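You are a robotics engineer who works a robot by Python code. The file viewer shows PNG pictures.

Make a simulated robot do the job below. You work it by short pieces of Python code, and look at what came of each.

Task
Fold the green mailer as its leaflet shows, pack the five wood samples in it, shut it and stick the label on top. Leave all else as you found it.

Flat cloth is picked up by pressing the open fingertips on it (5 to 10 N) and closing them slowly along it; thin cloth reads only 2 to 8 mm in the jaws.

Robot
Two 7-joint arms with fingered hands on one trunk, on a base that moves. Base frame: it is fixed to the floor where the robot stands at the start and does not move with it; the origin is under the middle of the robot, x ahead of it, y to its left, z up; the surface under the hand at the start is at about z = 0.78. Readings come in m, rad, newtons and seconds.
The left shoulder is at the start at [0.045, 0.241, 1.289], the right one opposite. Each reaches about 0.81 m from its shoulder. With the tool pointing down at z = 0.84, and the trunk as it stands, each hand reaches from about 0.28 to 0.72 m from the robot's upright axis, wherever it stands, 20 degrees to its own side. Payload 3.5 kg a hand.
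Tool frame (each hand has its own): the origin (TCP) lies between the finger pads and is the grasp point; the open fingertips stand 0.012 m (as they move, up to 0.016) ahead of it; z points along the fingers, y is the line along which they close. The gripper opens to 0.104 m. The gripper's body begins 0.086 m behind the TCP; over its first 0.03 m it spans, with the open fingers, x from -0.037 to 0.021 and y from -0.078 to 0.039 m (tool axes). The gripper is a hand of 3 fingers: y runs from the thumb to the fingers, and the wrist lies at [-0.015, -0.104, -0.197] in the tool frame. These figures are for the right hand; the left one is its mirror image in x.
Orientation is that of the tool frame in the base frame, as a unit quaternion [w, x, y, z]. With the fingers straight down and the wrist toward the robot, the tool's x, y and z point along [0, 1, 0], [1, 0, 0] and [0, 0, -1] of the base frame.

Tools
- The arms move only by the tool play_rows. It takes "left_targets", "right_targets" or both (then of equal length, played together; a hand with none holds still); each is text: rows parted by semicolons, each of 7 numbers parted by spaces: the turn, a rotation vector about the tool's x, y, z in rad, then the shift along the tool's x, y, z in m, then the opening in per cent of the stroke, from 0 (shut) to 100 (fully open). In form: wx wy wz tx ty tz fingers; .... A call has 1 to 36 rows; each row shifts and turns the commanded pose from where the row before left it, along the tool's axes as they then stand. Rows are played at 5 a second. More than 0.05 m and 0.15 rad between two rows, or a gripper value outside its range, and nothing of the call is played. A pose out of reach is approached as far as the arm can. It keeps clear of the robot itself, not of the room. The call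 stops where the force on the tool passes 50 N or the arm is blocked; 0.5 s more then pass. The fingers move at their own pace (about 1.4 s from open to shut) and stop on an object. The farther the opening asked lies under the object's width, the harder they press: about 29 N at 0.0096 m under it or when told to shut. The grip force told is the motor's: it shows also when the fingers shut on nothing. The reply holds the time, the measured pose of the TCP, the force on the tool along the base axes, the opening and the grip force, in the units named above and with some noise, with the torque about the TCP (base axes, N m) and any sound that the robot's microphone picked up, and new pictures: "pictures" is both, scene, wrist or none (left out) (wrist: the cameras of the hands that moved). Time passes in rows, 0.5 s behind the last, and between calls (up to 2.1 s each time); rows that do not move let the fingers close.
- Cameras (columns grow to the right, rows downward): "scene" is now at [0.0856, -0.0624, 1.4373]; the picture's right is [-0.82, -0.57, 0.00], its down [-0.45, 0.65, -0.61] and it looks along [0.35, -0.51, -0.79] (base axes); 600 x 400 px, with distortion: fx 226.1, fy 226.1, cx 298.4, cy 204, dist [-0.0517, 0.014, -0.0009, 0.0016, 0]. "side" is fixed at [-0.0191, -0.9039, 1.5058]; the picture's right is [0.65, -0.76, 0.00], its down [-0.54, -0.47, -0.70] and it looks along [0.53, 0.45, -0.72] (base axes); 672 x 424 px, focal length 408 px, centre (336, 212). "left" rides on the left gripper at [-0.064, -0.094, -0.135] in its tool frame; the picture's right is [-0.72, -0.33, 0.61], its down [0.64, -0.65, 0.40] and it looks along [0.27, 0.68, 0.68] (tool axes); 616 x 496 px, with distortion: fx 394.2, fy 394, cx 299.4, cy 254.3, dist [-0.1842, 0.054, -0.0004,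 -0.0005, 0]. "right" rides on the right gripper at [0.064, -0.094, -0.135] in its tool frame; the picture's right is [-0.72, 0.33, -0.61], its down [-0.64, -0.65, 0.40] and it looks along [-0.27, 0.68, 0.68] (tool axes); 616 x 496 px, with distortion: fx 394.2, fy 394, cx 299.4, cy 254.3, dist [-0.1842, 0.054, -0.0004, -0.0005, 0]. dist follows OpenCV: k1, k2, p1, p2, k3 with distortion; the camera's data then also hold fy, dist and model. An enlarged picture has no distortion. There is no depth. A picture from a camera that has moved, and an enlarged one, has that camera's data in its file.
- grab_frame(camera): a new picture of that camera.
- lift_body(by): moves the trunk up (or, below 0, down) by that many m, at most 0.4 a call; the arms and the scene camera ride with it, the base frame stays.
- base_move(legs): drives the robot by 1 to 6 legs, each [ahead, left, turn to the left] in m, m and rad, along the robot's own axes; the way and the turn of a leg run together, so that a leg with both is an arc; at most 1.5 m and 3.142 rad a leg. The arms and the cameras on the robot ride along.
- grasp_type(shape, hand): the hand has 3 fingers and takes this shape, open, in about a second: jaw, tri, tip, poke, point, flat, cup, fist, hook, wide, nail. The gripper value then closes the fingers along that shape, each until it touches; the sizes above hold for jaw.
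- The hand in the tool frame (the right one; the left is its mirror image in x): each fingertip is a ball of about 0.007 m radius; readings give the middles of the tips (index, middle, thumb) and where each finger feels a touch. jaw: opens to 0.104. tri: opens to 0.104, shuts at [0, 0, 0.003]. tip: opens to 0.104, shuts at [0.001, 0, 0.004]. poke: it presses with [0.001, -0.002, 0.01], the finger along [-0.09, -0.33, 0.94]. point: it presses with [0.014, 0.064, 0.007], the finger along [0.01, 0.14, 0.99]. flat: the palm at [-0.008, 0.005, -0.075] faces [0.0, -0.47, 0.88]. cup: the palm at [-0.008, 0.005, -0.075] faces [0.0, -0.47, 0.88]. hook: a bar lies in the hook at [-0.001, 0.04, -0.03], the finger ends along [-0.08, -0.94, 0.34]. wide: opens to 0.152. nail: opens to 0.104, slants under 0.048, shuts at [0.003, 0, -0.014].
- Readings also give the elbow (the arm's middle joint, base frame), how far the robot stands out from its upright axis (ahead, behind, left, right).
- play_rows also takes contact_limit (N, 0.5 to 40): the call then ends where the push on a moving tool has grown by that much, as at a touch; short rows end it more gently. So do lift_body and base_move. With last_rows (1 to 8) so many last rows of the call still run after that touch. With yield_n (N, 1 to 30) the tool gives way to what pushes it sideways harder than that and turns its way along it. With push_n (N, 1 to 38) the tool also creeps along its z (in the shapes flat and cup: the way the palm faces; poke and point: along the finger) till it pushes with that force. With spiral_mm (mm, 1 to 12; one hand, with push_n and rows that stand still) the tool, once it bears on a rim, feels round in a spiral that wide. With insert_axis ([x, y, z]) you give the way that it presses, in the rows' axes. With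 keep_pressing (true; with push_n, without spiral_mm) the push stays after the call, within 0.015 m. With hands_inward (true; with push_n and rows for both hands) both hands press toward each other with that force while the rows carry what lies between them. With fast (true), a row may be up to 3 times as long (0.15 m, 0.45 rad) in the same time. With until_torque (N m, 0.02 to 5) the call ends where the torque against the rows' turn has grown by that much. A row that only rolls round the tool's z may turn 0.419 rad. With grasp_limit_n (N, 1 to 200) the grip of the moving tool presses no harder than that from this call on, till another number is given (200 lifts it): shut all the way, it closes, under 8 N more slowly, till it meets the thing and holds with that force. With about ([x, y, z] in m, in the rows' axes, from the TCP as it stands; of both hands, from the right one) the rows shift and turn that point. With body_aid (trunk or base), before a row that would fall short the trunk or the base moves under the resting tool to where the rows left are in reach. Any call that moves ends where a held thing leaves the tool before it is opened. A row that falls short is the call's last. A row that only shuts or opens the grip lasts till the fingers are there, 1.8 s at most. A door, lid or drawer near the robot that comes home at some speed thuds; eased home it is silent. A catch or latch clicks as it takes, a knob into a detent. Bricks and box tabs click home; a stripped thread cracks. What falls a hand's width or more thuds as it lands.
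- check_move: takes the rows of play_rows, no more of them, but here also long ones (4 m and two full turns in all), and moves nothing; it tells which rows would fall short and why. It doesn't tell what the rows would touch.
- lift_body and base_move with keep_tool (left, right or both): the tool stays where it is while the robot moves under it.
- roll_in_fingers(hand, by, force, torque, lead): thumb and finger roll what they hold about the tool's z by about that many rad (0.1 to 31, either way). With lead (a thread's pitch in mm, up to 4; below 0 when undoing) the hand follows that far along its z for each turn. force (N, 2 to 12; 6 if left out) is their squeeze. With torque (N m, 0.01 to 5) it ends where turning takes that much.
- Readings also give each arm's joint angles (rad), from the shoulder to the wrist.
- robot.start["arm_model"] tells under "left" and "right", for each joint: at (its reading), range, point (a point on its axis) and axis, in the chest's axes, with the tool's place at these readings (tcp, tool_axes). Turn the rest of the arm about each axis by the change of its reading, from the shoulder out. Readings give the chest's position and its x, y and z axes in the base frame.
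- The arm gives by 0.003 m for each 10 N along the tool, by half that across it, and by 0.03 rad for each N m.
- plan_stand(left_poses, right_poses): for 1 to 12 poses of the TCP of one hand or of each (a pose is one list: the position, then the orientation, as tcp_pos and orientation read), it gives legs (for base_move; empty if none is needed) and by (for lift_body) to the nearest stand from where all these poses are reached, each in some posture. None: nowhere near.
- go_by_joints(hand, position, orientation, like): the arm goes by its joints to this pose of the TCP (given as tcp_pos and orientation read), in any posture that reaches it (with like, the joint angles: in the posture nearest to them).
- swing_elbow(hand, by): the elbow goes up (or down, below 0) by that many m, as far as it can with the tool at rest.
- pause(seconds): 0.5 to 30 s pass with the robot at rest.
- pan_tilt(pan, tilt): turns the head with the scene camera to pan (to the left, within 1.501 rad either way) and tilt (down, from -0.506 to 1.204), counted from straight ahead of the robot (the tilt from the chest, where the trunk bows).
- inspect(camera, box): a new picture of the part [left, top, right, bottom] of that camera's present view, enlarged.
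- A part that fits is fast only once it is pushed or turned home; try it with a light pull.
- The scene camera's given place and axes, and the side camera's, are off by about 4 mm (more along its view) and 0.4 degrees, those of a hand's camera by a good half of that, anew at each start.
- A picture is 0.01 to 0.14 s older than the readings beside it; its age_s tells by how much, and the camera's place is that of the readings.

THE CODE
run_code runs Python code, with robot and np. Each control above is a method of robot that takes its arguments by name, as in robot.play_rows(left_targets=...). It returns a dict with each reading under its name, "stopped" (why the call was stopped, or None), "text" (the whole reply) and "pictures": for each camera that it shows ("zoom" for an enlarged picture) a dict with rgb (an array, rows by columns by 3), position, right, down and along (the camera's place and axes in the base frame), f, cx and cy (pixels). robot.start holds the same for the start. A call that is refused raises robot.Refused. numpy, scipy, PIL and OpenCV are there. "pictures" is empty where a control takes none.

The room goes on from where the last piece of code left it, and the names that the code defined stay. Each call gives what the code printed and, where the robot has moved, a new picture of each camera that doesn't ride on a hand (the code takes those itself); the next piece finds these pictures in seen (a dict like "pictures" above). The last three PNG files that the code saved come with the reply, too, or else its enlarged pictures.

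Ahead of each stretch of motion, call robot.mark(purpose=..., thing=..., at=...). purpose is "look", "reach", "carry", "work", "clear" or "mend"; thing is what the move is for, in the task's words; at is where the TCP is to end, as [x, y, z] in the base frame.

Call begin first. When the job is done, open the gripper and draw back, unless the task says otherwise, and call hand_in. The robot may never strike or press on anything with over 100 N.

Request:
begin()

```text
The code runs in /workdir/runs/start0.
clock: 0.0
left_tcp_pos: [0.4717, -0.0346, 1.0825]
left_orientation: [0.0, 0.707, 0.707, 0.0]
left_wrist_force: [-0.1, 1.2, 0.3]
left_torque: [0.05, 0.0, -0.04]
left_grip_width: 0.1038
left_gripper_force: 0.0
left_shape: jaw
left_fingertips: [[-0.006, 0.0586, 0.0035], [0.0108, 0.059, 0.0036], [0.0005, -0.0593, 0.0024]]
left_joint angles: [0.815, -0.222, -0.721, 1.765, -0.11, -1.984, 0.7]
left_elbow: [0.2575, 0.1557, 1.0892]
right_tcp_pos: [0.3279, -0.4755, 0.9426]
right_orientation: [0.001, 0.707, 0.707, -0.001]
right_wrist_force: [0.2, 0.7, 0.1]
right_torque: [0.01, 0.03, -0.02]
right_grip_width: 0.1033
right_gripper_force: 0.0
right_shape: jaw
right_fingertips: [[0.0063, 0.058, 0.0023], [-0.0114, 0.0586, 0.0043], [-0.0004, -0.0589, 0.0017]]
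right_joint angles: [-0.492, 0.723, 0.627, 2.094, 0.939, -1.155, -0.056]
right_elbow: [-0.0518, -0.4526, 1.0935]
trunk travel left (down, up): [-0.384, 0.37]
robot x, y, heading: [-0.0014, 0.0021, -0.001]
stands out: [0.548, 0.24, 0.304, 0.543]
chest position: [0.0254, -0.0, 1.2905]
chest axes: [[0.9975, 0.0, -0.0701], [0.0, 1.0, 0.0], [0.0701, 0.0, 0.9975]]
head pan, tilt: [-0.967, 0.909]
at 0 s; pictures: scene, side
```

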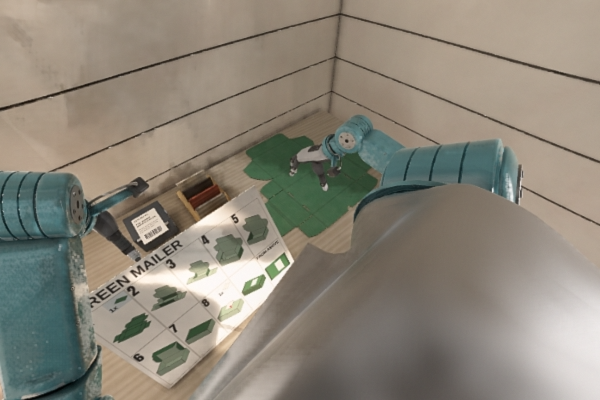

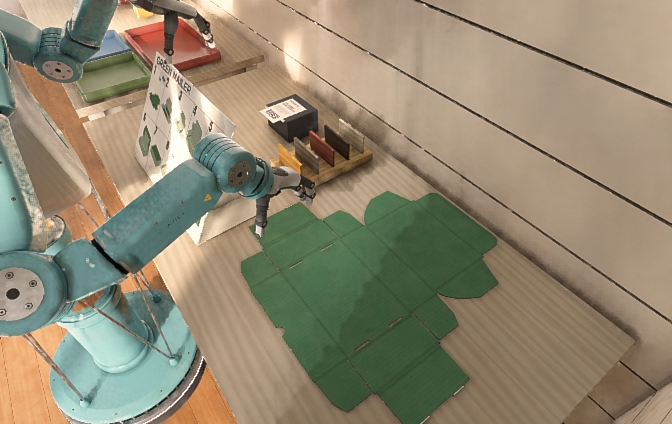

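```python
print(robot.start.keys())
print(robot.start['arm_model'])
from PIL import Image
def sv(p,name):
    Image.fromarray(p['rgb']).save(name)
r=robot.inspect(camera='scene',box=[80,200,300,400]); print(r['text']); sv(r['pictures']['zoom'],'a.png')
r=robot.inspect(camera='side',box=[220,160,520,424]); sv(r['pictures']['zoom'],'b.png')
r=robot.inspect(camera='side',box=[240,80,400,200]); sv(r['pictures']['zoom'],'c.png')
```

```text
dict_keys(['stopped', 'text', 'clock', 'left_tcp_pos', 'left_orientation', 'left_wrist_force', 'left_torque', 'left_grip_width', 'left_gripper_force', 'left_shape', 'left_fingertips', 'left_joint angles', 'left_elbow', 'right_tcp_pos', 'right_orientation', 'right_wrist_force', 'right_torque', 'right_grip_width', 'right_gripper_force', 'right_shape', 'right_fingertips', 'right_joint angles', 'right_elbow', 'trunk travel left (down, up)', 'robot x, y, heading', 'stands out', 'chest position', 'chest axes', 'head pan, tilt', 'pictures', 'arm_model'])
{'left': {'at': [0.81455, -0.22218, -0.72117, 1.7647, -0.10908, -1.98444, 0.69953], 'range': [[-1.15192, 2.96706], [-0.40143, 2.56563], [-2.56563, 2.56563], [0.03491, 2.51327], [-2.86234, 2.86234], [-2.00713, 2.00713], [-3.00197, 3.00197]], 'point': [[0.02, 0.1735, 0.0], [0.02, 0.2405, 0.0], [0.0842, 0.2206, -0.0606], [0.2458, 0.1556, -0.1833], [0.2916, 0.0933, -0.1306], [0.3418, -0.0183, 0.0138], [0.3779, -0.0183, -0.0277]], 'axis': [[0.0, -1.0, 0.0], [0.6862, 0.0, 0.7274], [-0.7095, 0.2203, 0.6694], [-0.5735, -0.7326, -0.3667], [-0.2652, 0.5895, -0.763], [-0.4856, -0.7653, -0.4225], [-0.6562, -0.0002, 0.7546]], 'slides': [False, False, False, False, False, False, False], 'tcp': [0.4598, -0.0334, -0.1757], 'tool_axes': [[-0.0003, 1.0, 0.0001], [0.9976, 0.0003, 0.0699], [0.0699, 0.0001, -0.9976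]]}, 'right': {'at': [-0.49183, 0.72274, 0.6271, 2.09387, 0.93846, -1.15593, -0.05533], 'range': [[-1.15192, 2.96706], [-0.40143, 2.56563], [-2.56563, 2.56563], [0.03491, 2.51327], [-2.86234, 2.86234], [-2.00713, 2.00713], [-3.00197, 3.00197]], 'point': [[0.02, -0.1735, 0.0], [0.02, -0.2405, 0.0], [-0.012, -0.3004, -0.0598], [-0.0611, -0.4526, -0.2006], [0.028, -0.48, -0.1913], [0.2086, -0.4896, -0.1354], [0.2447, -0.4896, -0.1769]], 'axis': [[0.0, -1.0, 0.0], [-0.8814, 0.0, 0.4723], [-0.3542, -0.6614, -0.6611], [-0.2643, -0.6073, 0.7492], [0.954, -0.0508, 0.2954], [-0.0422, -0.9985, -0.0354], [0.656, -0.001, -0.7547]], 'slides': [False, False, False, False, False, False, False], 'tcp': [0.3266, -0.4747, -0.3248], 'tool_axes': [[0.0005, 1.0, -0.0009], [0.9976, -0.0004, 0.0697], [0.0697, -0.001, -0.9976]]}}
1.87 times; it has an f, cx and cy of its own
at 0 s; pictures: a.png, b.png, c.png
```

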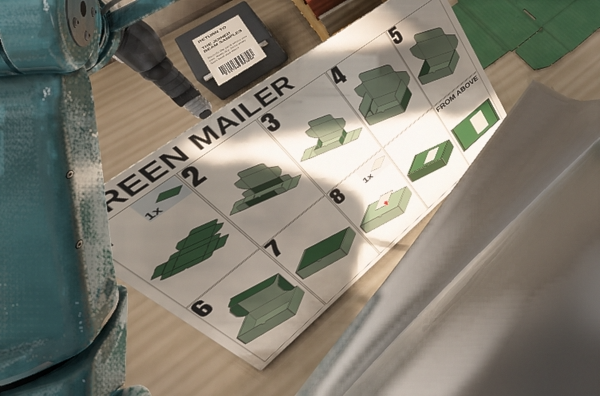

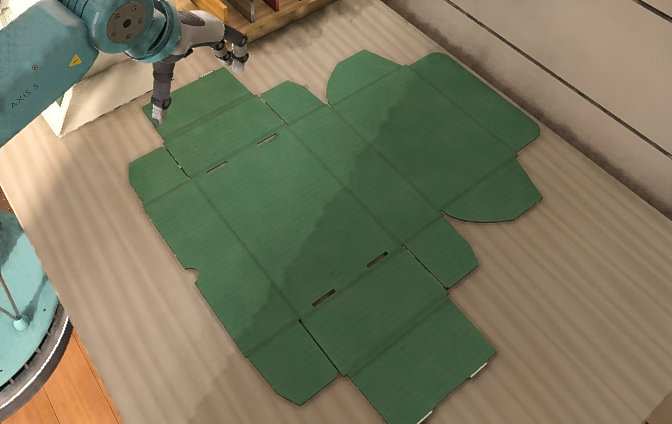

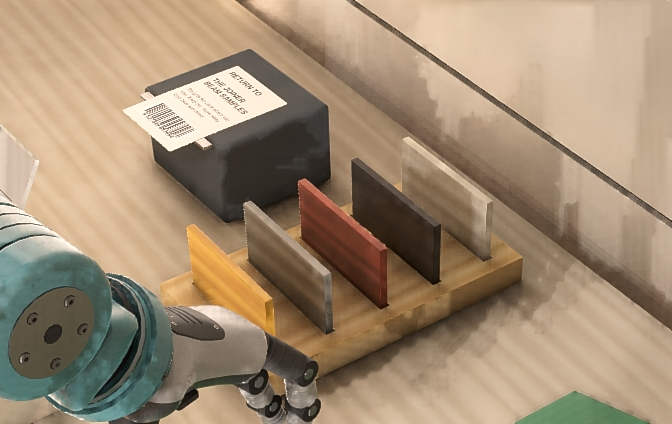

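```python
r=robot.inspect(camera='scene',box=[125,255,225,355]); print(r['text']); sv(r['pictures']['zoom'],'a.png')
r=robot.inspect(camera='scene',box=[190,200,290,300]); sv(r['pictures']['zoom'],'b.png')
r=robot.inspect(camera='scene',box=[205,240,305,330]); sv(r['pictures']['zoom'],'c.png')
```

```text
3.71 times; it has an f, cx and cy of its own
at 0 s; pictures: a.png, b.png, c.png
```

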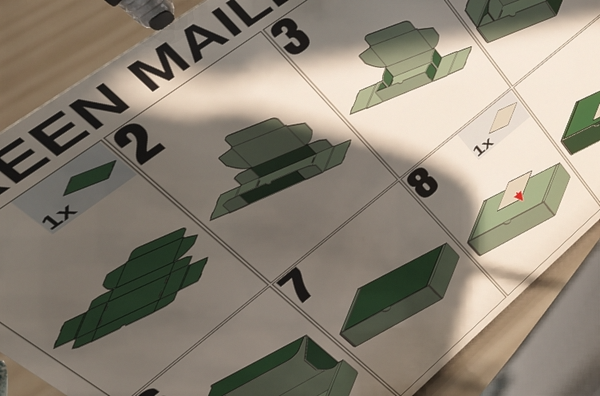

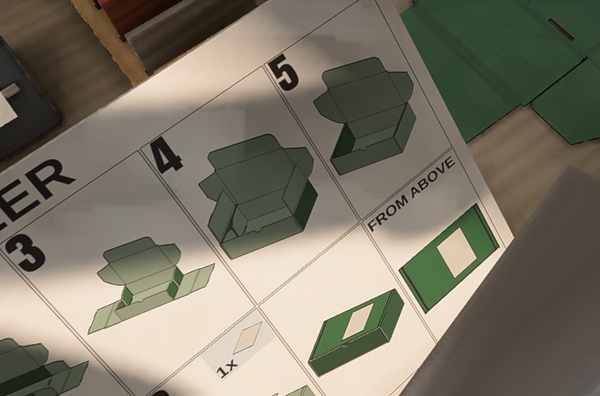

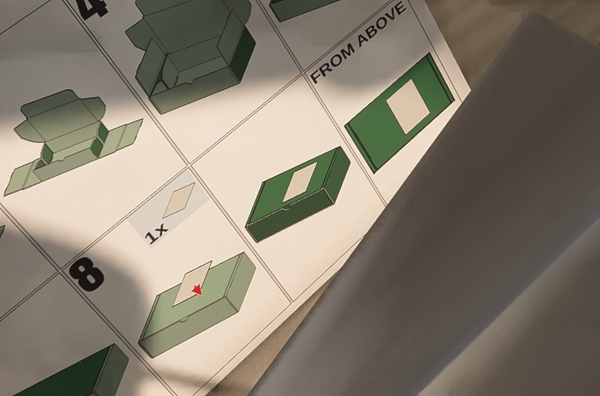

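```python
r=robot.inspect(camera='scene',box=[130,305,230,395]); print(r['text']); sv(r['pictures']['zoom'],'a.png')
r=robot.grab_frame(camera='left'); print(r['pictures'].keys()); sv(r['pictures']['left'],'b.png')
r=robot.grab_frame(camera='right'); sv(r['pictures']['right'],'c.png')
print({k:v for k,v in r['pictures']['right'].items() if k!='rgb'})
```

```text
4.02 times; it has an f, cx and cy of its own
dict_keys(['left'])
{'position': array([ 0.235 , -0.4103,  1.0768]), 'right': array([ 0.326 , -0.7182,  0.6148]), 'down': array([-0.6528, -0.6413, -0.4031]), 'along': array([ 0.6838, -0.2699, -0.6779]), 'f': 394.2, 'cx': 299.4, 'cy': 254.3, 'fy': 394.0, 'dist': array([-0.1842,  0.054 , -0.0004, -0.0005,  0.    ]), 'model': 'radial', 'age_s': 0.105}
at 0 s; pictures: a.png, b.png, c.png
```

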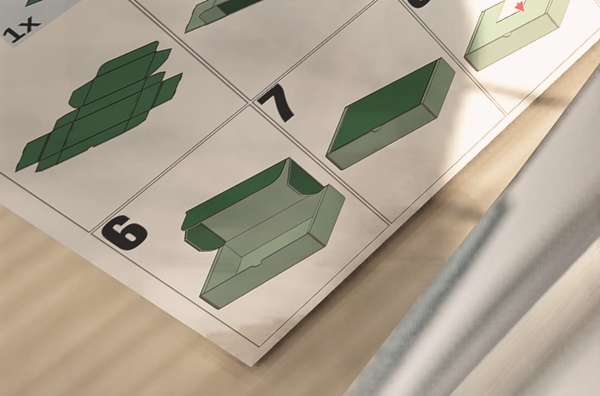

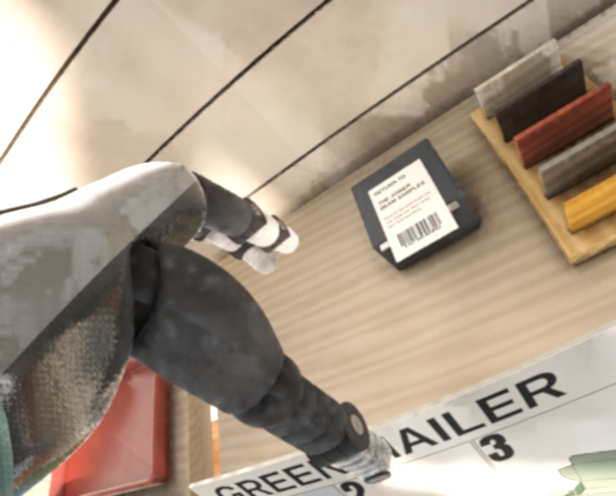

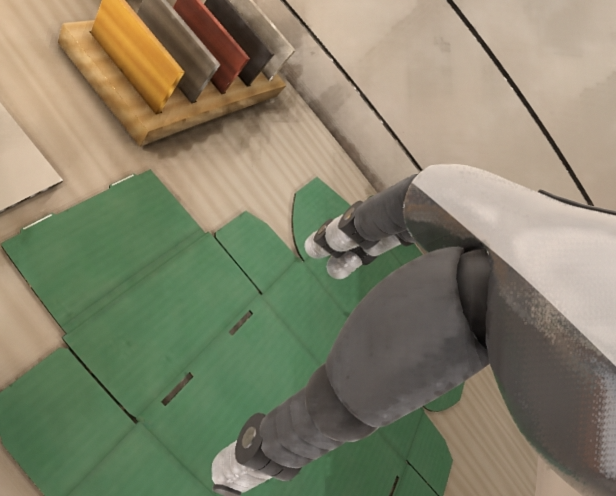

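```python
import cv2
from scipy.spatial.transform import Rotation as R
def proj(p,P):
    P=np.asarray(P,float); d=P-p['position']
    x=d@p['right']; y=d@p['down']; z=d@p['along']
    x=x/z; y=y/z
    if p.get('dist') is not None:
        k1,k2,p1,p2,k3=p['dist']; r2=x*x+y*y
        s=1+k1*r2+k2*r2**2+k3*r2**3
        x,y=x*s+2*p1*x*y+p2*(r2+2*x*x), y*s+p1*(r2+2*y*y)+2*p2*x*y
    u=p['cx']+p['f']*x; v=p['cy']+p.get('fy',p['f'])*y
    u=np.where(z>0,u,-1e4)
    return np.stack([u,v],-1)
def ray(p,u,v):
    if p.get('dist') is not None:
        K=np.array([[p['f'],0,p['cx']],[0,p.get('fy',p['f']),p['cy']],[0,0,1]])
        x,y=cv2.undistortPointsIter(np.array([[[u,v]]],float),K,np.array(p['dist'],float),None,None,(3,50,1e-9))[0,0]
    else:
        x=(u-p['cx'])/p['f']; y=(v-p['cy'])/p['f']
    d=p['along']+x*p['right']+y*p['down']
    return d/np.linalg.norm(d)
def hit(p,u,v,z=0.78):
    d=ray(p,u,v); t=(z-p['position'][2])/d[2]; return p['position']+t*d
def tri(*obs):
    A=np.zeros((3,3)); b=np.zeros(3)
    for p,u,v in obs:
        d=ray(p,u,v); M=np.eye(3)-np.outer(d,d); A+=M; b+=M@p['position']
    X=np.linalg.solve(A,b)
    return X,[float(np.linalg.norm(proj(p,X)-[u,v])) for p,u,v in obs]
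def ortho(p,x0,x1,y0,y1,z=0.782,res=0.001,grid=0.05):
    xs=np.arange(x1,x0,-res); ys=np.arange(y1,y0,-res)
    X,Y=np.meshgrid(xs,ys,indexing='ij')
    uv=proj(p,np.stack([X,Y,np.full_like(X,z)],-1)).astype(np.float32)
    im=cv2.remap(p['rgb'],uv[...,0],uv[...,1],cv2.INTER_CUBIC)
    im=np.ascontiguousarray(im)
    if grid:
        ov=im.copy()
        for x in np.arange(np.ceil(x0/grid)*grid,x1,grid):
            r=int(round((x1-x)/res)); cv2.line(ov,(0,r),(im.shape[1],r),(255,255,0),1); cv2.putText(im,'%.2f'%x,(2,r-2),0,0.4,(255,0,0),1);cv2.putText(ov,'%.2f'%x,(2,r-2),0,0.4,(255,0,0),1)
        for y in np.arange(np.ceil(y0/grid)*grid,y1,grid):
            c=int(round((y1-y)/res)); cv2.line(ov,(c,0),(c,im.shape[0]),(255,255,0),1); cv2.putText(im,'%.2f'%y,(c+2,12),0,0.4,(255,0,0),1);cv2.putText(ov,'%.2f'%y,(c+2,12),0,0.4,(255,0,0),1)
        im=cv2.addWeighted(im,0.75,ov,0.25,0)
    return im
def svi(im,name): Image.fromarray(im).save(name)
zs=robot.inspect(camera='side',box=[220,160,520,424])['pictures']['zoom']
S0=robot.grab_frame(camera='side')['pictures']['side']
C0=robot.grab_frame(camera='scene')['pictures']['scene']
R0=robot.grab_frame(camera='right')['pictures']['right']
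L0=robot.grab_frame(camera='left')['pictures']['left']
zc=robot.inspect(camera='scene',box=[230,120,390,250])['pictures']['zoom']
svi(ortho(S0,0.1,0.8,-0.95,0.25,res=0.0012),'a.png')
svi(ortho(zs,0.15,0.7,-0.85,-0.2,res=0.0007),'b.png')
svi(ortho(zc,0.15,0.7,-0.85,-0.2,res=0.0007),'c.png')
```

```text
at 0 s; pictures: a.png, b.png, c.png
```

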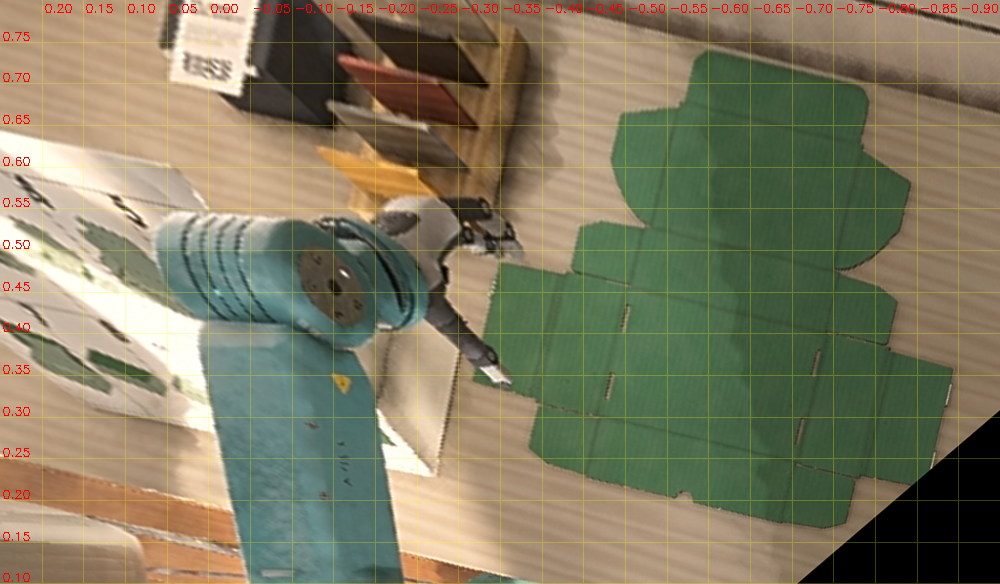

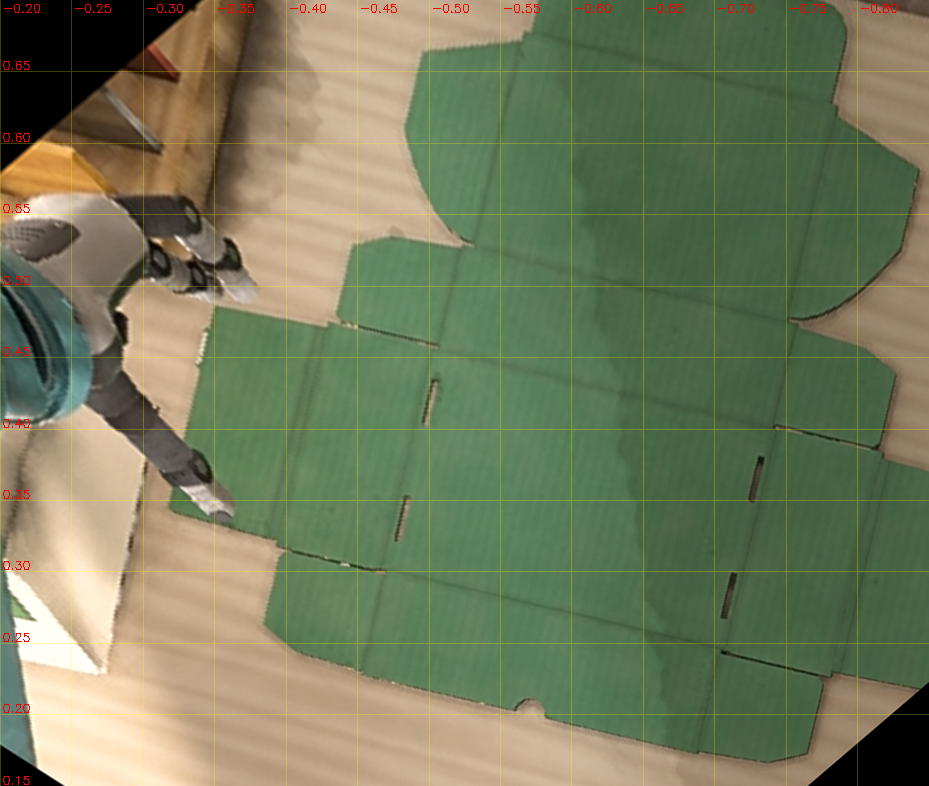

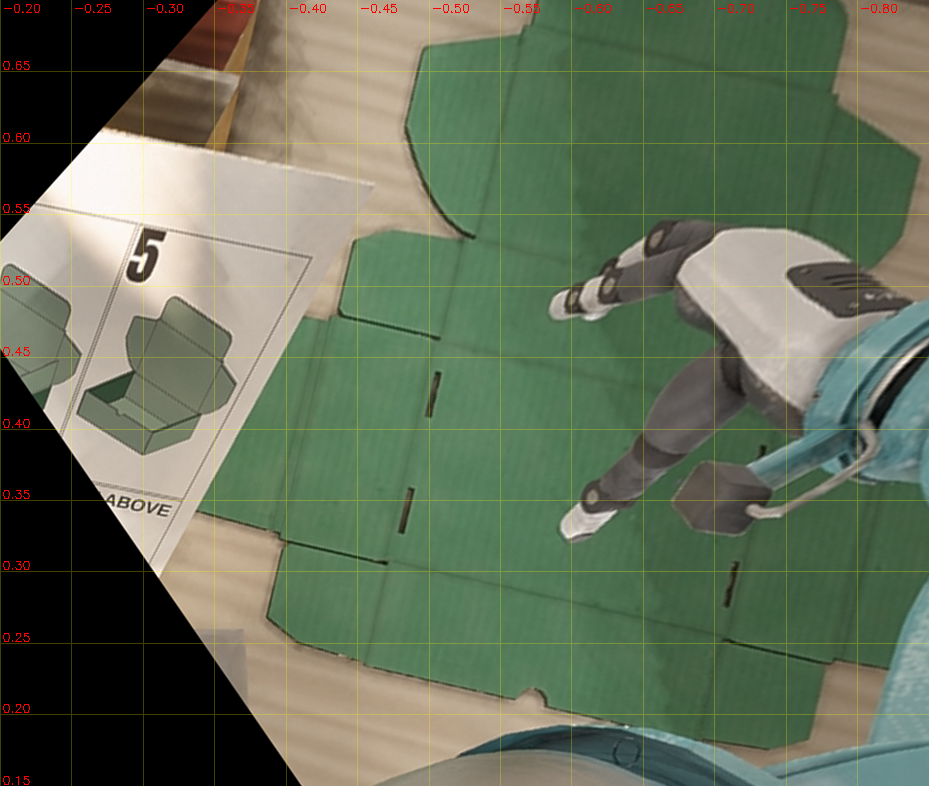

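```python
r=robot.inspect(camera='side',box=[290,350,402,421]); z1=r['pictures']['zoom']; sv(z1,'a.png')
r=robot.inspect(camera='side',box=[385,353,497,424]); z2=r['pictures']['zoom']; sv(z2,'b.png')
r=robot.inspect(camera='right',box=[0,140,260,350]); z3=r['pictures']['zoom']; sv(z3,'c.png')
```

```text
at 0 s; pictures: a.png, b.png, c.png
```

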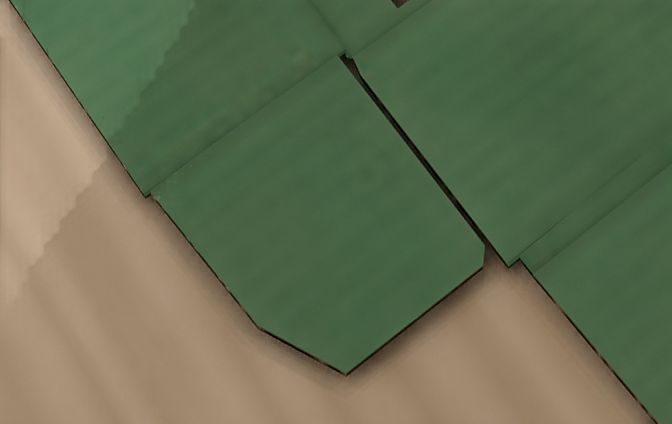

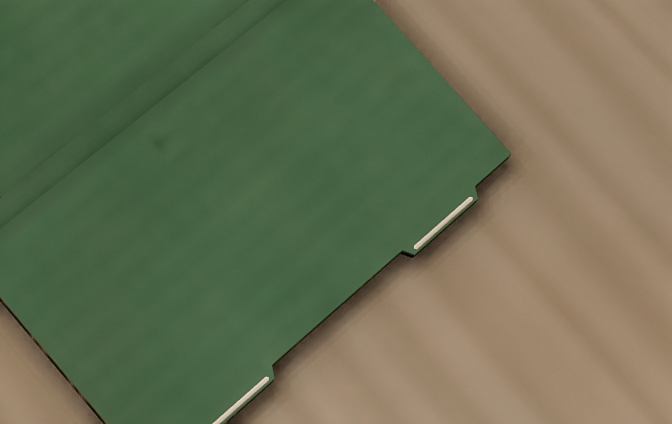

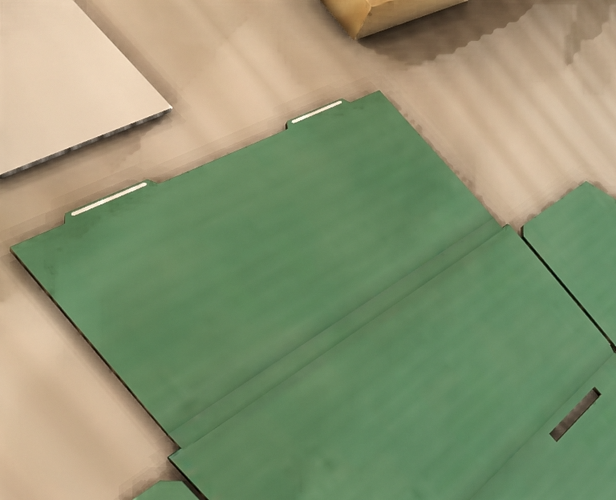

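```python
r=robot.inspect(camera='side',box=[410,230,522,301]); z4=r['pictures']['zoom']; sv(z4,'a.png')
r=robot.inspect(camera='side',box=[225,250,337,350]); z5=r['pictures']['zoom']; sv(z5,'b.png')
svi(ortho(R0,0.15,0.7,-0.85,-0.2,res=0.0007),'c.png')
```

```text
at 0 s; pictures: a.png, b.png, c.png
```

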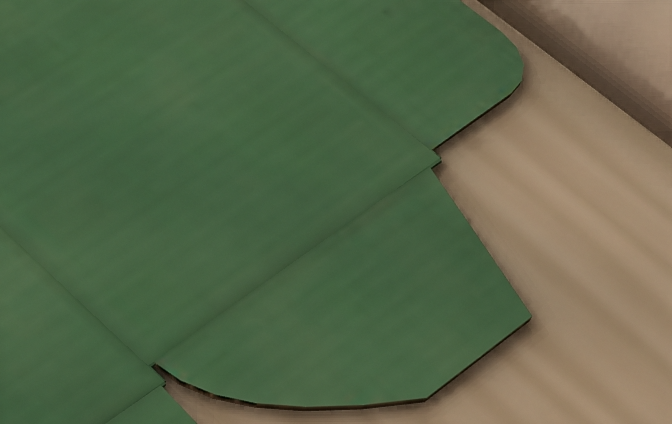

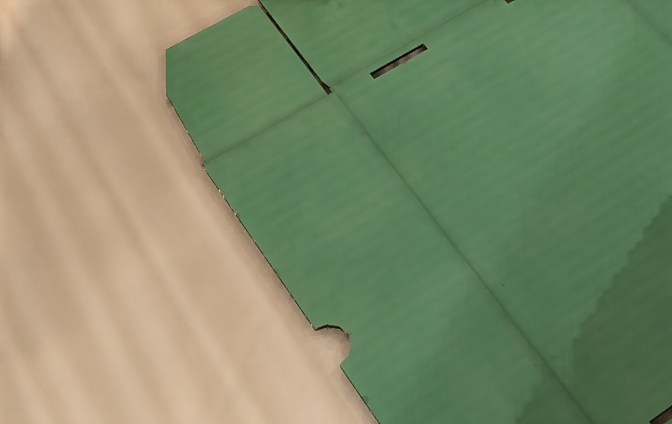

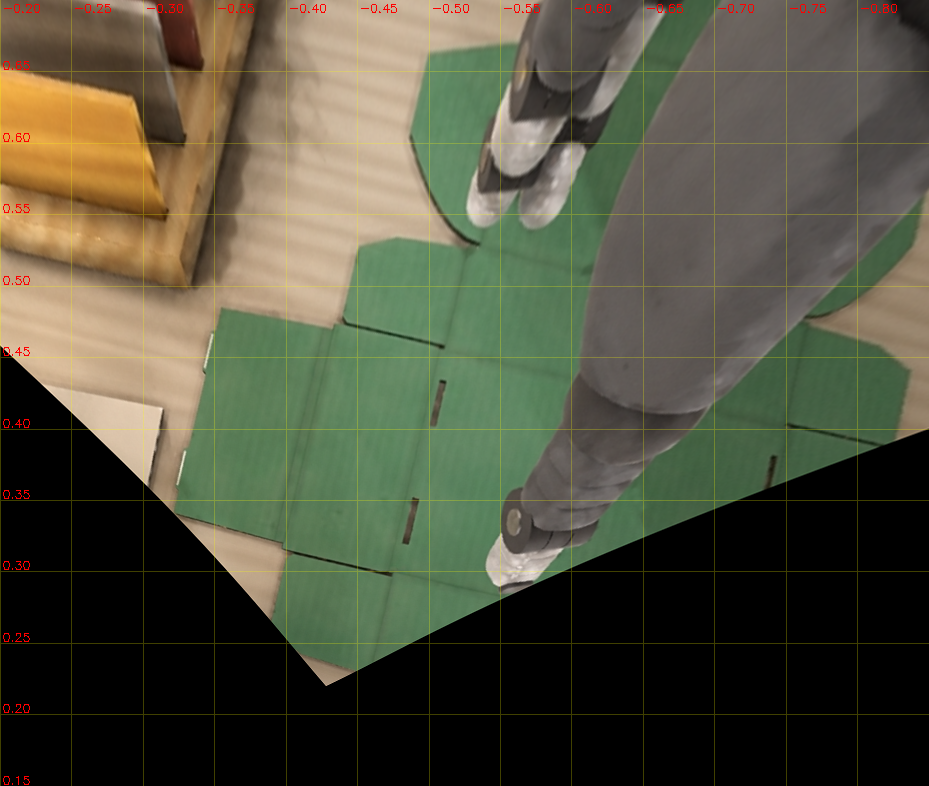

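```python
def orthoF(p,org,ang,u0,u1,v0,v1,z=0.786,res=0.001,grid=0.05):
    us=np.arange(u1,u0,-res); vs=np.arange(v1,v0,-res)
    U,V=np.meshgrid(us,vs,indexing='ij')
    c,s=np.cos(ang),np.sin(ang)
    uv=proj(p,np.stack([org[0]+c*U-s*V,org[1]+s*U+c*V,np.full_like(U,z)],-1)).astype(np.float32)
    im=np.ascontiguousarray(cv2.remap(p['rgb'],uv[...,0],uv[...,1],cv2.INTER_CUBIC))
    if grid:
        ov=im.copy()
        for x in np.arange(np.ceil(u0/grid)*grid,u1,grid):
            r=int(round((u1-x)/res)); cv2.line(ov,(0,r),(im.shape[1],r),(255,255,0),1)
            for q in (im,ov): cv2.putText(q,'%.2f'%x,(2,r-2),0,0.4,(255,0,0),1)
        for y in np.arange(np.ceil(v0/grid)*grid,v1,grid):
            cc=int(round((v1-y)/res)); cv2.line(ov,(cc,0),(cc,im.shape[0]),(255,255,0),1)
            for q in (im,ov): cv2.putText(q,'%.2f'%y,(cc+2,12),0,0.4,(255,0,0),1)
        im=cv2.addWeighted(im,0.75,ov,0.25,0)
    return im
ang=np.radians(-13.3); org=np.array([0.349,-0.607])
svi(orthoF(S0,org,ang,-0.7,0.6,-0.8,1.2,res=0.002,grid=0.1),'a.png')
svi(orthoF(C0,org,ang,-0.7,0.6,-0.8,1.2,res=0.002,grid=0.1),'b.png')
svi(orthoF(zs,org,ang,-0.2,0.42,-0.32,0.32,res=0.0006,grid=0.05),'c.png')
def toB(P):
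    d=np.asarray(P)[:2]-org; c,s=np.cos(ang),np.sin(ang); return np.array([c*d[0]+s*d[1],-s*d[0]+c*d[1]]+list(np.asarray(P)[2:]))
print(toB([0,0,0]))
for uv in [(637,343),(565,420),(84,122),(237,423),(200,245)]: print(uv,toB(hit(S0,*uv,0.786)))
for uv in [(331,91),(335,57),(340,13)]:
    d=ray(C0,*uv); print(d)
```

```text
[-0.47927962  0.51043222  0.        ]
(637, 343) [ 0.37770923 -0.4174943   0.786     ]
(565, 420) [ 0.14634912 -0.41552248  0.786     ]
(84, 122) [-0.28269059  0.97876577  0.786     ]
(237, 423) [-0.29190675 -0.10123267  0.786     ]
(200, 245) [-0.18924724  0.2913034   0.786     ]
[ 0.40268224 -0.81115864 -0.42410927]
[ 0.42108277 -0.85012523 -0.31619045]
[ 0.43545555 -0.87976851 -0.19075073]
at 0 s; pictures: a.png, b.png, c.png
```

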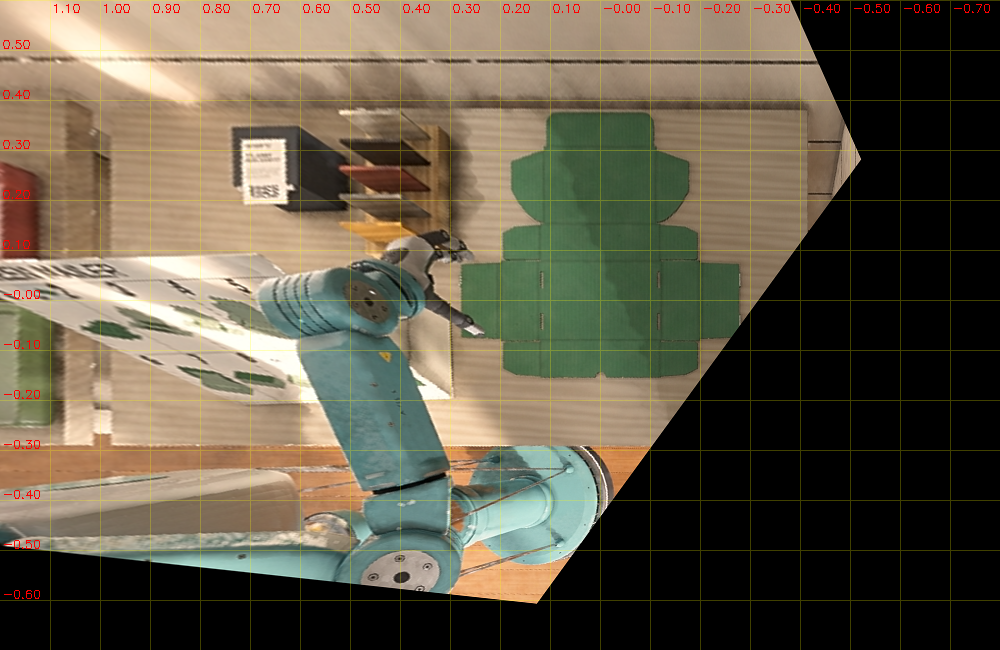

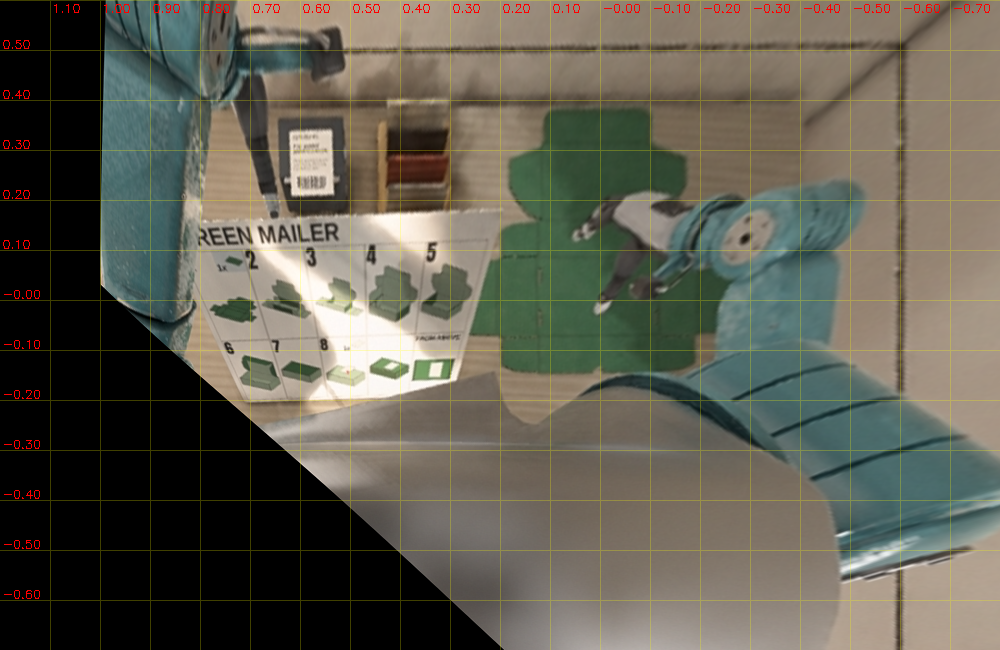

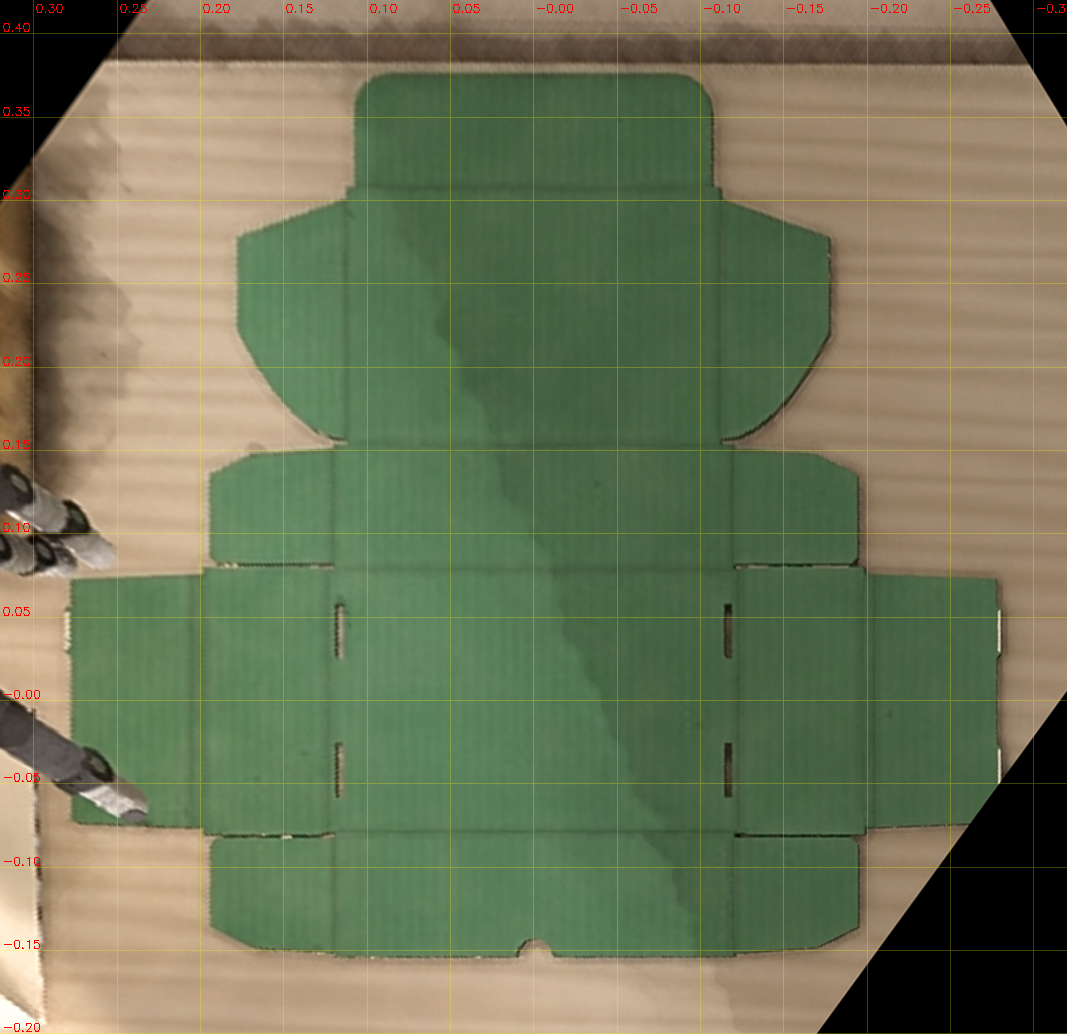

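```python
r=robot.inspect(camera='right',box=[190,400,310,496]); sv(r['pictures']['zoom'],'a.png')
r=robot.inspect(camera='right',box=[290,190,420,295]); sv(r['pictures']['zoom'],'b.png')
r=robot.inspect(camera='side',box=[230,155,342,245]); sv(r['pictures']['zoom'],'c.png')
X,e=tri((C0,252,187),(S0,236,127)); print(toB(X),e)
```

```text
[-0.0405825   0.30870067  1.03729694] [0.6788616179116175, 0.7821415707012476]
at 0 s; pictures: a.png, b.png, c.png
```

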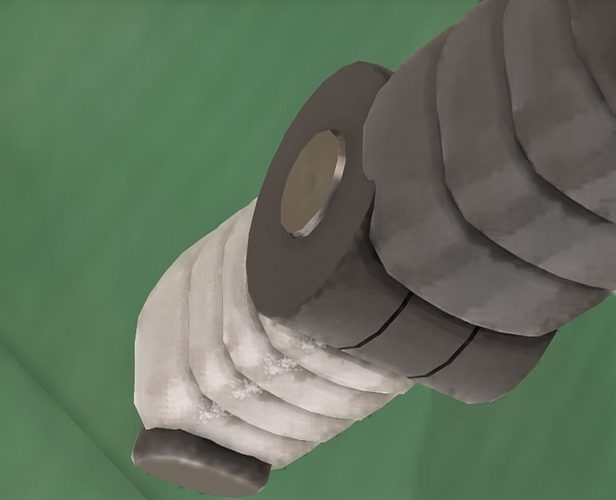

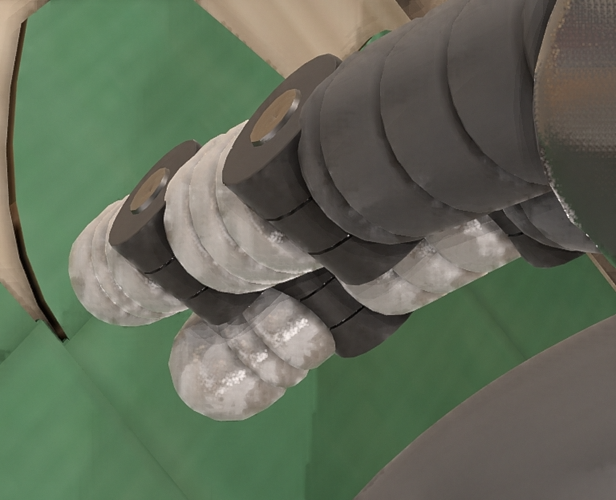

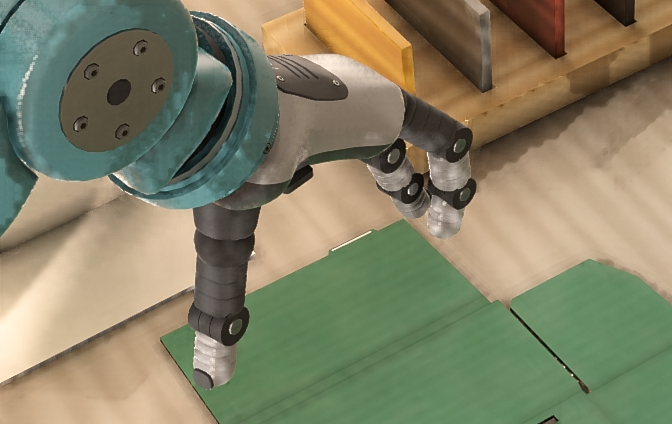

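```python
r=robot.inspect(camera='left',box=[310,390,440,496]); sv(r['pictures']['zoom'],'a.png')
r=robot.inspect(camera='side',box=[130,0,250,75]); sv(r['pictures']['zoom'],'b.png')
r=robot.inspect(camera='side',box=[100,40,330,260]); zl=r['pictures']['zoom']; sv(zl,'c.png')
```

```text
at 0 s; pictures: a.png, b.png, c.png
```

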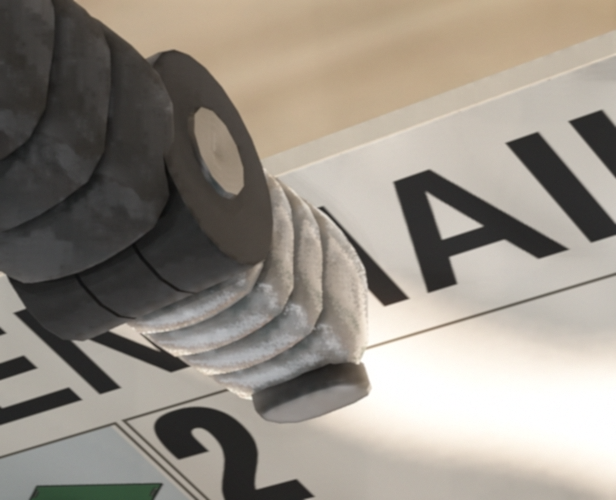

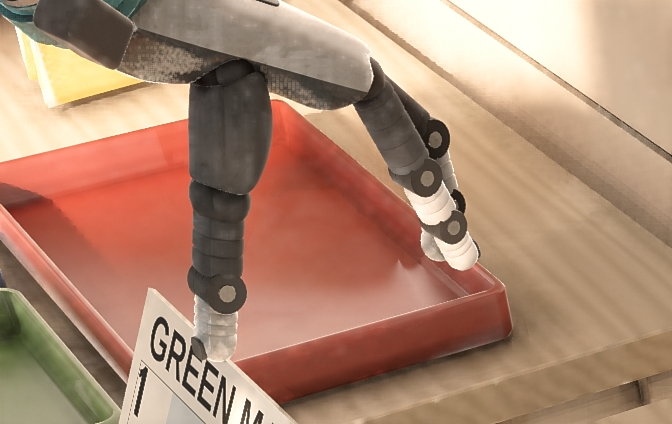

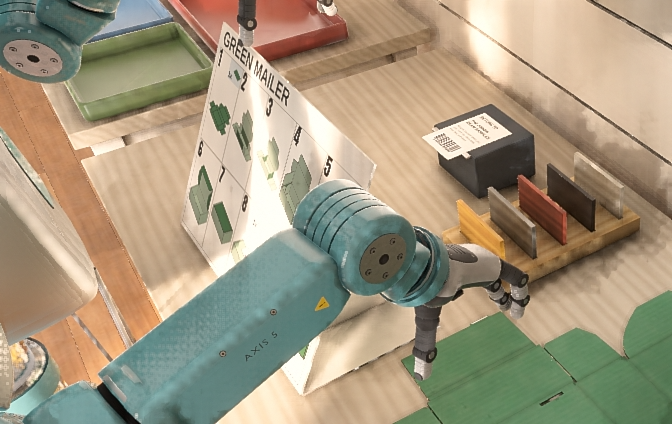

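```python
ZT=0.785
RB=R.from_euler('z',ang).as_matrix()
def W(u,v,h): # box frame -> base frame, h over the table
    return RB@np.array([u,v,0.])+np.array([org[0],org[1],ZT+h])
def B(P):
    return RB.T@(np.asarray(P)-np.array([org[0],org[1],ZT]))
RD=np.array([[0,1,0],[1,0,0],[0,0,-1.]]).T
def ori(yaw=0,pitch=0,roll=0):
    # yaw about up (deg, from u); pitch>0: fingers point ahead; roll>0: fingers point to the hand's left
    return RB@R.from_euler('z',yaw,degrees=True).as_matrix()@R.from_euler('y',-pitch,degrees=True).as_matrix()@R.from_euler('x',roll,degrees=True).as_matrix()@RD
def quat(M):
    q=R.from_matrix(M).as_quat(); return [q[3],q[0],q[1],q[2]]
def mat(q): return R.from_quat([q[1],q[2],q[3],q[0]]).as_matrix()
def pose7(P,M): return [float(x) for x in list(P)+quat(M)]
r=robot.plan_stand(left_poses=[pose7(W(0,0.06,0.01),ori(-30))],right_poses=[pose7(W(-0.16,-0.05,0.01),ori(20,15)),pose7(W(0.12,-0.2,0.01),ori(80,15)),pose7(W(0,-0.28,0.01),ori(80,15))])
print(r['text'])
r=robot.plan_stand(left_poses=[pose7(W(0.32,0.37,0.07),ori(0))]); print(r['text'])
r=robot.check_move(right_targets='0 0 0 0.1 0.1 0 100'); print(r)
help(robot.check_move)
```

```text
legs: [[-0.075, -0.45, 0.0]]
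by: -0.1
legs: [[0.075, -0.075, 0.0], [0.0, 0.0, -1.047]]
by: -0.1
{'stopped': None, 'text': 'every row is in reach\nright fingertips at the last pose, as now bent (base frame): [[0.486, -0.369, 0.94], [0.487, -0.386, 0.939], [0.369, -0.375, 0.941]]', 'every row is in reach': '', 'right fingertips at the last pose, as now bent (base frame)': [[0.486, -0.369, 0.94], [0.487, -0.386, 0.939], [0.369, -0.375, 0.941]], 'pictures': {}}
Help on function call in module __main__:

call(**given)
at 0 s; pictures: scene, side
```

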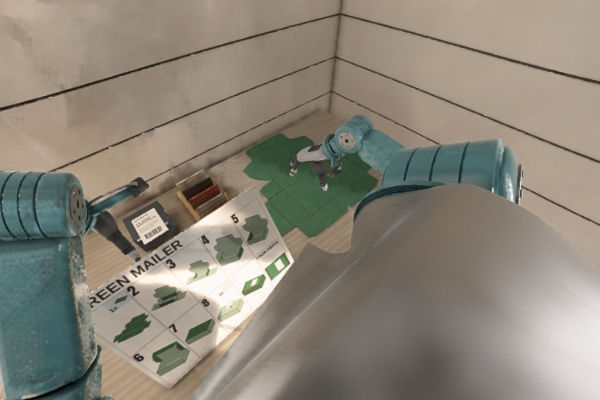

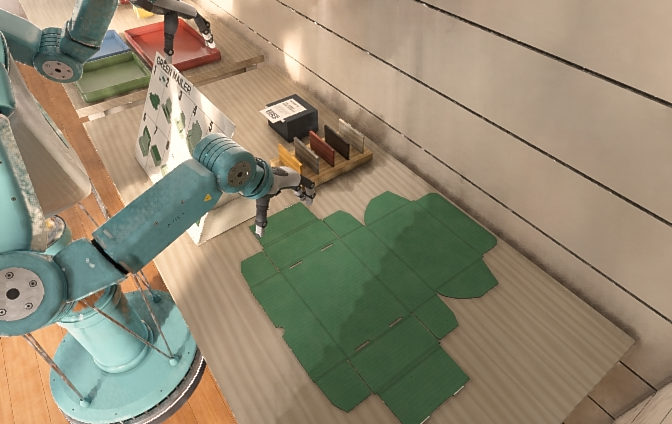

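```python
from scipy.optimize import least_squares
AM=robot.start['arm_model']
def fk(h,q,cp,cR):
    m=AM[h]; Rm=np.eye(3); t=np.zeros(3); pts=[]; axs=[]
    for i in range(7):
        p=np.array(m['point'][i]); a=np.array(m['axis'][i]); a=a/np.linalg.norm(a)
        pts.append(cp+cR@(Rm@p+t)); axs.append(cR@Rm@a)
        Ri=R.from_rotvec(a*(q[i]-m['at'][i])).as_matrix()
        t=Rm@(p-Ri@p)+t; Rm=Rm@Ri
    P=cp+cR@(Rm@np.array(m['tcp'])+t)
    M=cR@Rm@R.from_matrix(np.array(m['tool_axes']).T).as_matrix()
    return P,M,np.array(pts),np.array(axs)
def chest(s): return np.array(s['chest position']),np.array(s['chest axes']).T
def iks(h,P,M,cp,cR,q0,w=0.003,margin=0.03):
    rg=np.array(AM[h]['range']); q=np.clip(np.array(q0,float),rg[:,0]+margin,rg[:,1]-margin)
    for it in range(60):
        p,m,pts,axs=fk(h,q,cp,cR)
        e=np.r_[P-p,0.25*R.from_matrix(M@m.T).as_rotvec()]
        if np.linalg.norm(e)<2e-4: break
        J=np.vstack([np.cross(axs,p-pts).T,0.25*axs.T])
        free=np.ones(7,bool)
        for k in range(3):
            Jf=J*free
            dq=Jf.T@np.linalg.solve(Jf@Jf.T+1e-4*np.eye(6),e)
            bad=((q+dq<rg[:,0]+margin)&(q<=rg[:,0]+margin+1e-6))|((q+dq>rg[:,1]-margin)&(q>=rg[:,1]-margin-1e-6))
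            if not (bad&free).any(): break
            free&=~bad
        n=np.abs(dq).max()
        if n>0.3: dq*=0.3/n
        q=np.clip(q+dq,rg[:,0]+margin,rg[:,1]-margin)
    return q,np.linalg.norm(e),pts
s=robot.start; cp,cR=chest(s)
for h in ('left','right'):
    P,M,pts,axs=fk(h,s[h+'_joint angles'],cp,cR); print(h,P.round(3),s[h+'_tcp_pos']); print(np.array([B(p) for p in pts]).round(3)); print((M.T@(pts-P).T).T.round(3)[-3:])
    print(np.linalg.norm(pts[3]-pts[1]),np.linalg.norm(pts[5]-pts[3]))
print(B(cp))
r=robot.check_move(right_targets='0 0 0 0.3 0.5 0 100'); print(r['text'])
```

```text
left [ 0.472 -0.033  1.083] [0.4717, -0.0346, 1.0825]
[[-0.475  0.69   0.504]
 [-0.49   0.755  0.504]
 [-0.428  0.749  0.439]
 [-0.264  0.721  0.306]
 [-0.202  0.672  0.355]
 [-0.118  0.577  0.495]
 [-0.085  0.585  0.452]]
[[ 0.127 -0.165 -0.057]
 [ 0.015 -0.104 -0.197]
 [ 0.015 -0.071 -0.153]]
0.3029617048695626 0.2798245648953299
right [ 0.329 -0.475  0.944] [0.3279, -0.4755, 0.9426]
[[-0.395  0.352  0.504]
 [-0.38   0.287  0.504]
 [-0.401  0.22   0.447]
 [-0.423  0.059  0.31 ]
 [-0.33   0.052  0.313]
 [-0.149  0.086  0.356]
 [-0.116  0.093  0.312]]
[[-0.005 -0.289 -0.154]
 [-0.015 -0.104 -0.197]
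 [-0.015 -0.071 -0.153]]
0.30298555808008887 0.2799142538731818
[-0.45456087  0.51627548  0.5055    ]
right hand would fall short: row 1 (row 1: the arm is stretched; short by 0.134 m and 0.0 rad; no clear posture reaches the last pose from here; it does with the base 0.1 m ahead and 0.0 to the left and the trunk moved by -0.15; with body_aid the robot looks for a place from which the rows are in reach)
right fingertips at the last pose, as now bent (base frame): [[0.886, -0.169, 0.939], [0.887, -0.186, 0.938], [0.769, -0.175, 0.94]]
at 0 s; pictures: scene, side
```

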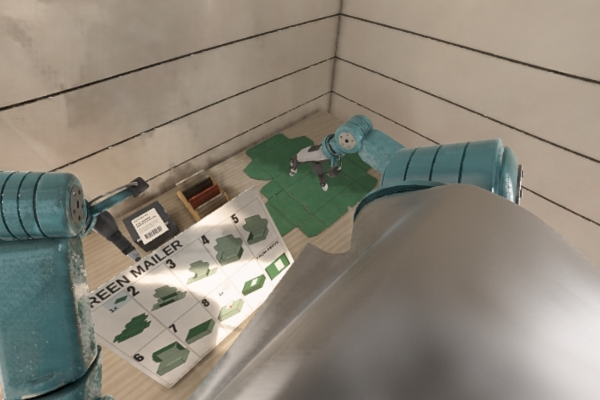

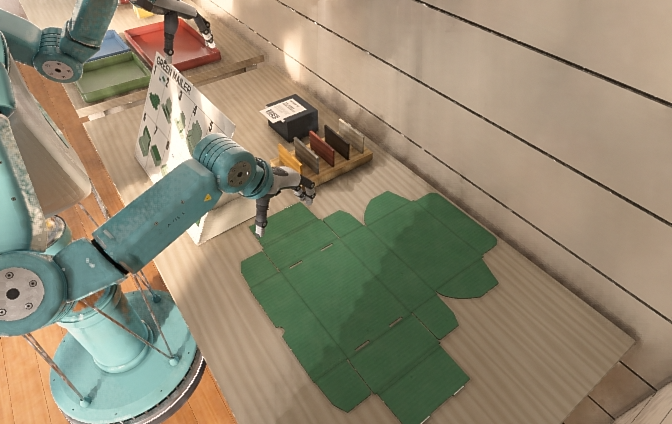

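```python
from scipy.spatial.transform import Slerp
from scipy.interpolate import PchipInterpolator
ST=dict(robot.start)
CMD={h:(np.array(ST[h+'_tcp_pos']),mat(ST[h+'_orientation']),100.) for h in ('left','right')}
def meas(h): return np.array(ST[h+'_tcp_pos']),mat(ST[h+'_orientation'])
def torows(start,poses):
    P0,M0=start[0],start[1]; out=[]
    for P,M,g in poses:
        w=R.from_matrix(M0.T@M).as_rotvec(); t=M0.T@(P-P0)
        out.append(' '.join('%.5f'%x for x in list(w)+list(t))+' %.1f'%g); P0,M0=P,M
    return '; '.join(out)
P,M,g=CMD['right']
P2=P+np.array([0.05,0.1,0.03]); M2=R.from_euler('z',0.6).as_matrix()@M
r=robot.check_move(right_targets=torows(CMD['right'],[(P2,M2,100)])); print(r['text'])
print((P2+(M2@np.array(ST['right_fingertips']).T).T).round(3))
```

```text
every row is in reach
right fingertips at the last pose, as now bent (base frame): [[0.423, -0.337, 0.97], [0.433, -0.351, 0.969], [0.33, -0.408, 0.971]]
[[ 0.422 -0.338  0.97 ]
 [ 0.433 -0.352  0.968]
 [ 0.33  -0.409  0.971]]
at 0 s; pictures: scene, side
```

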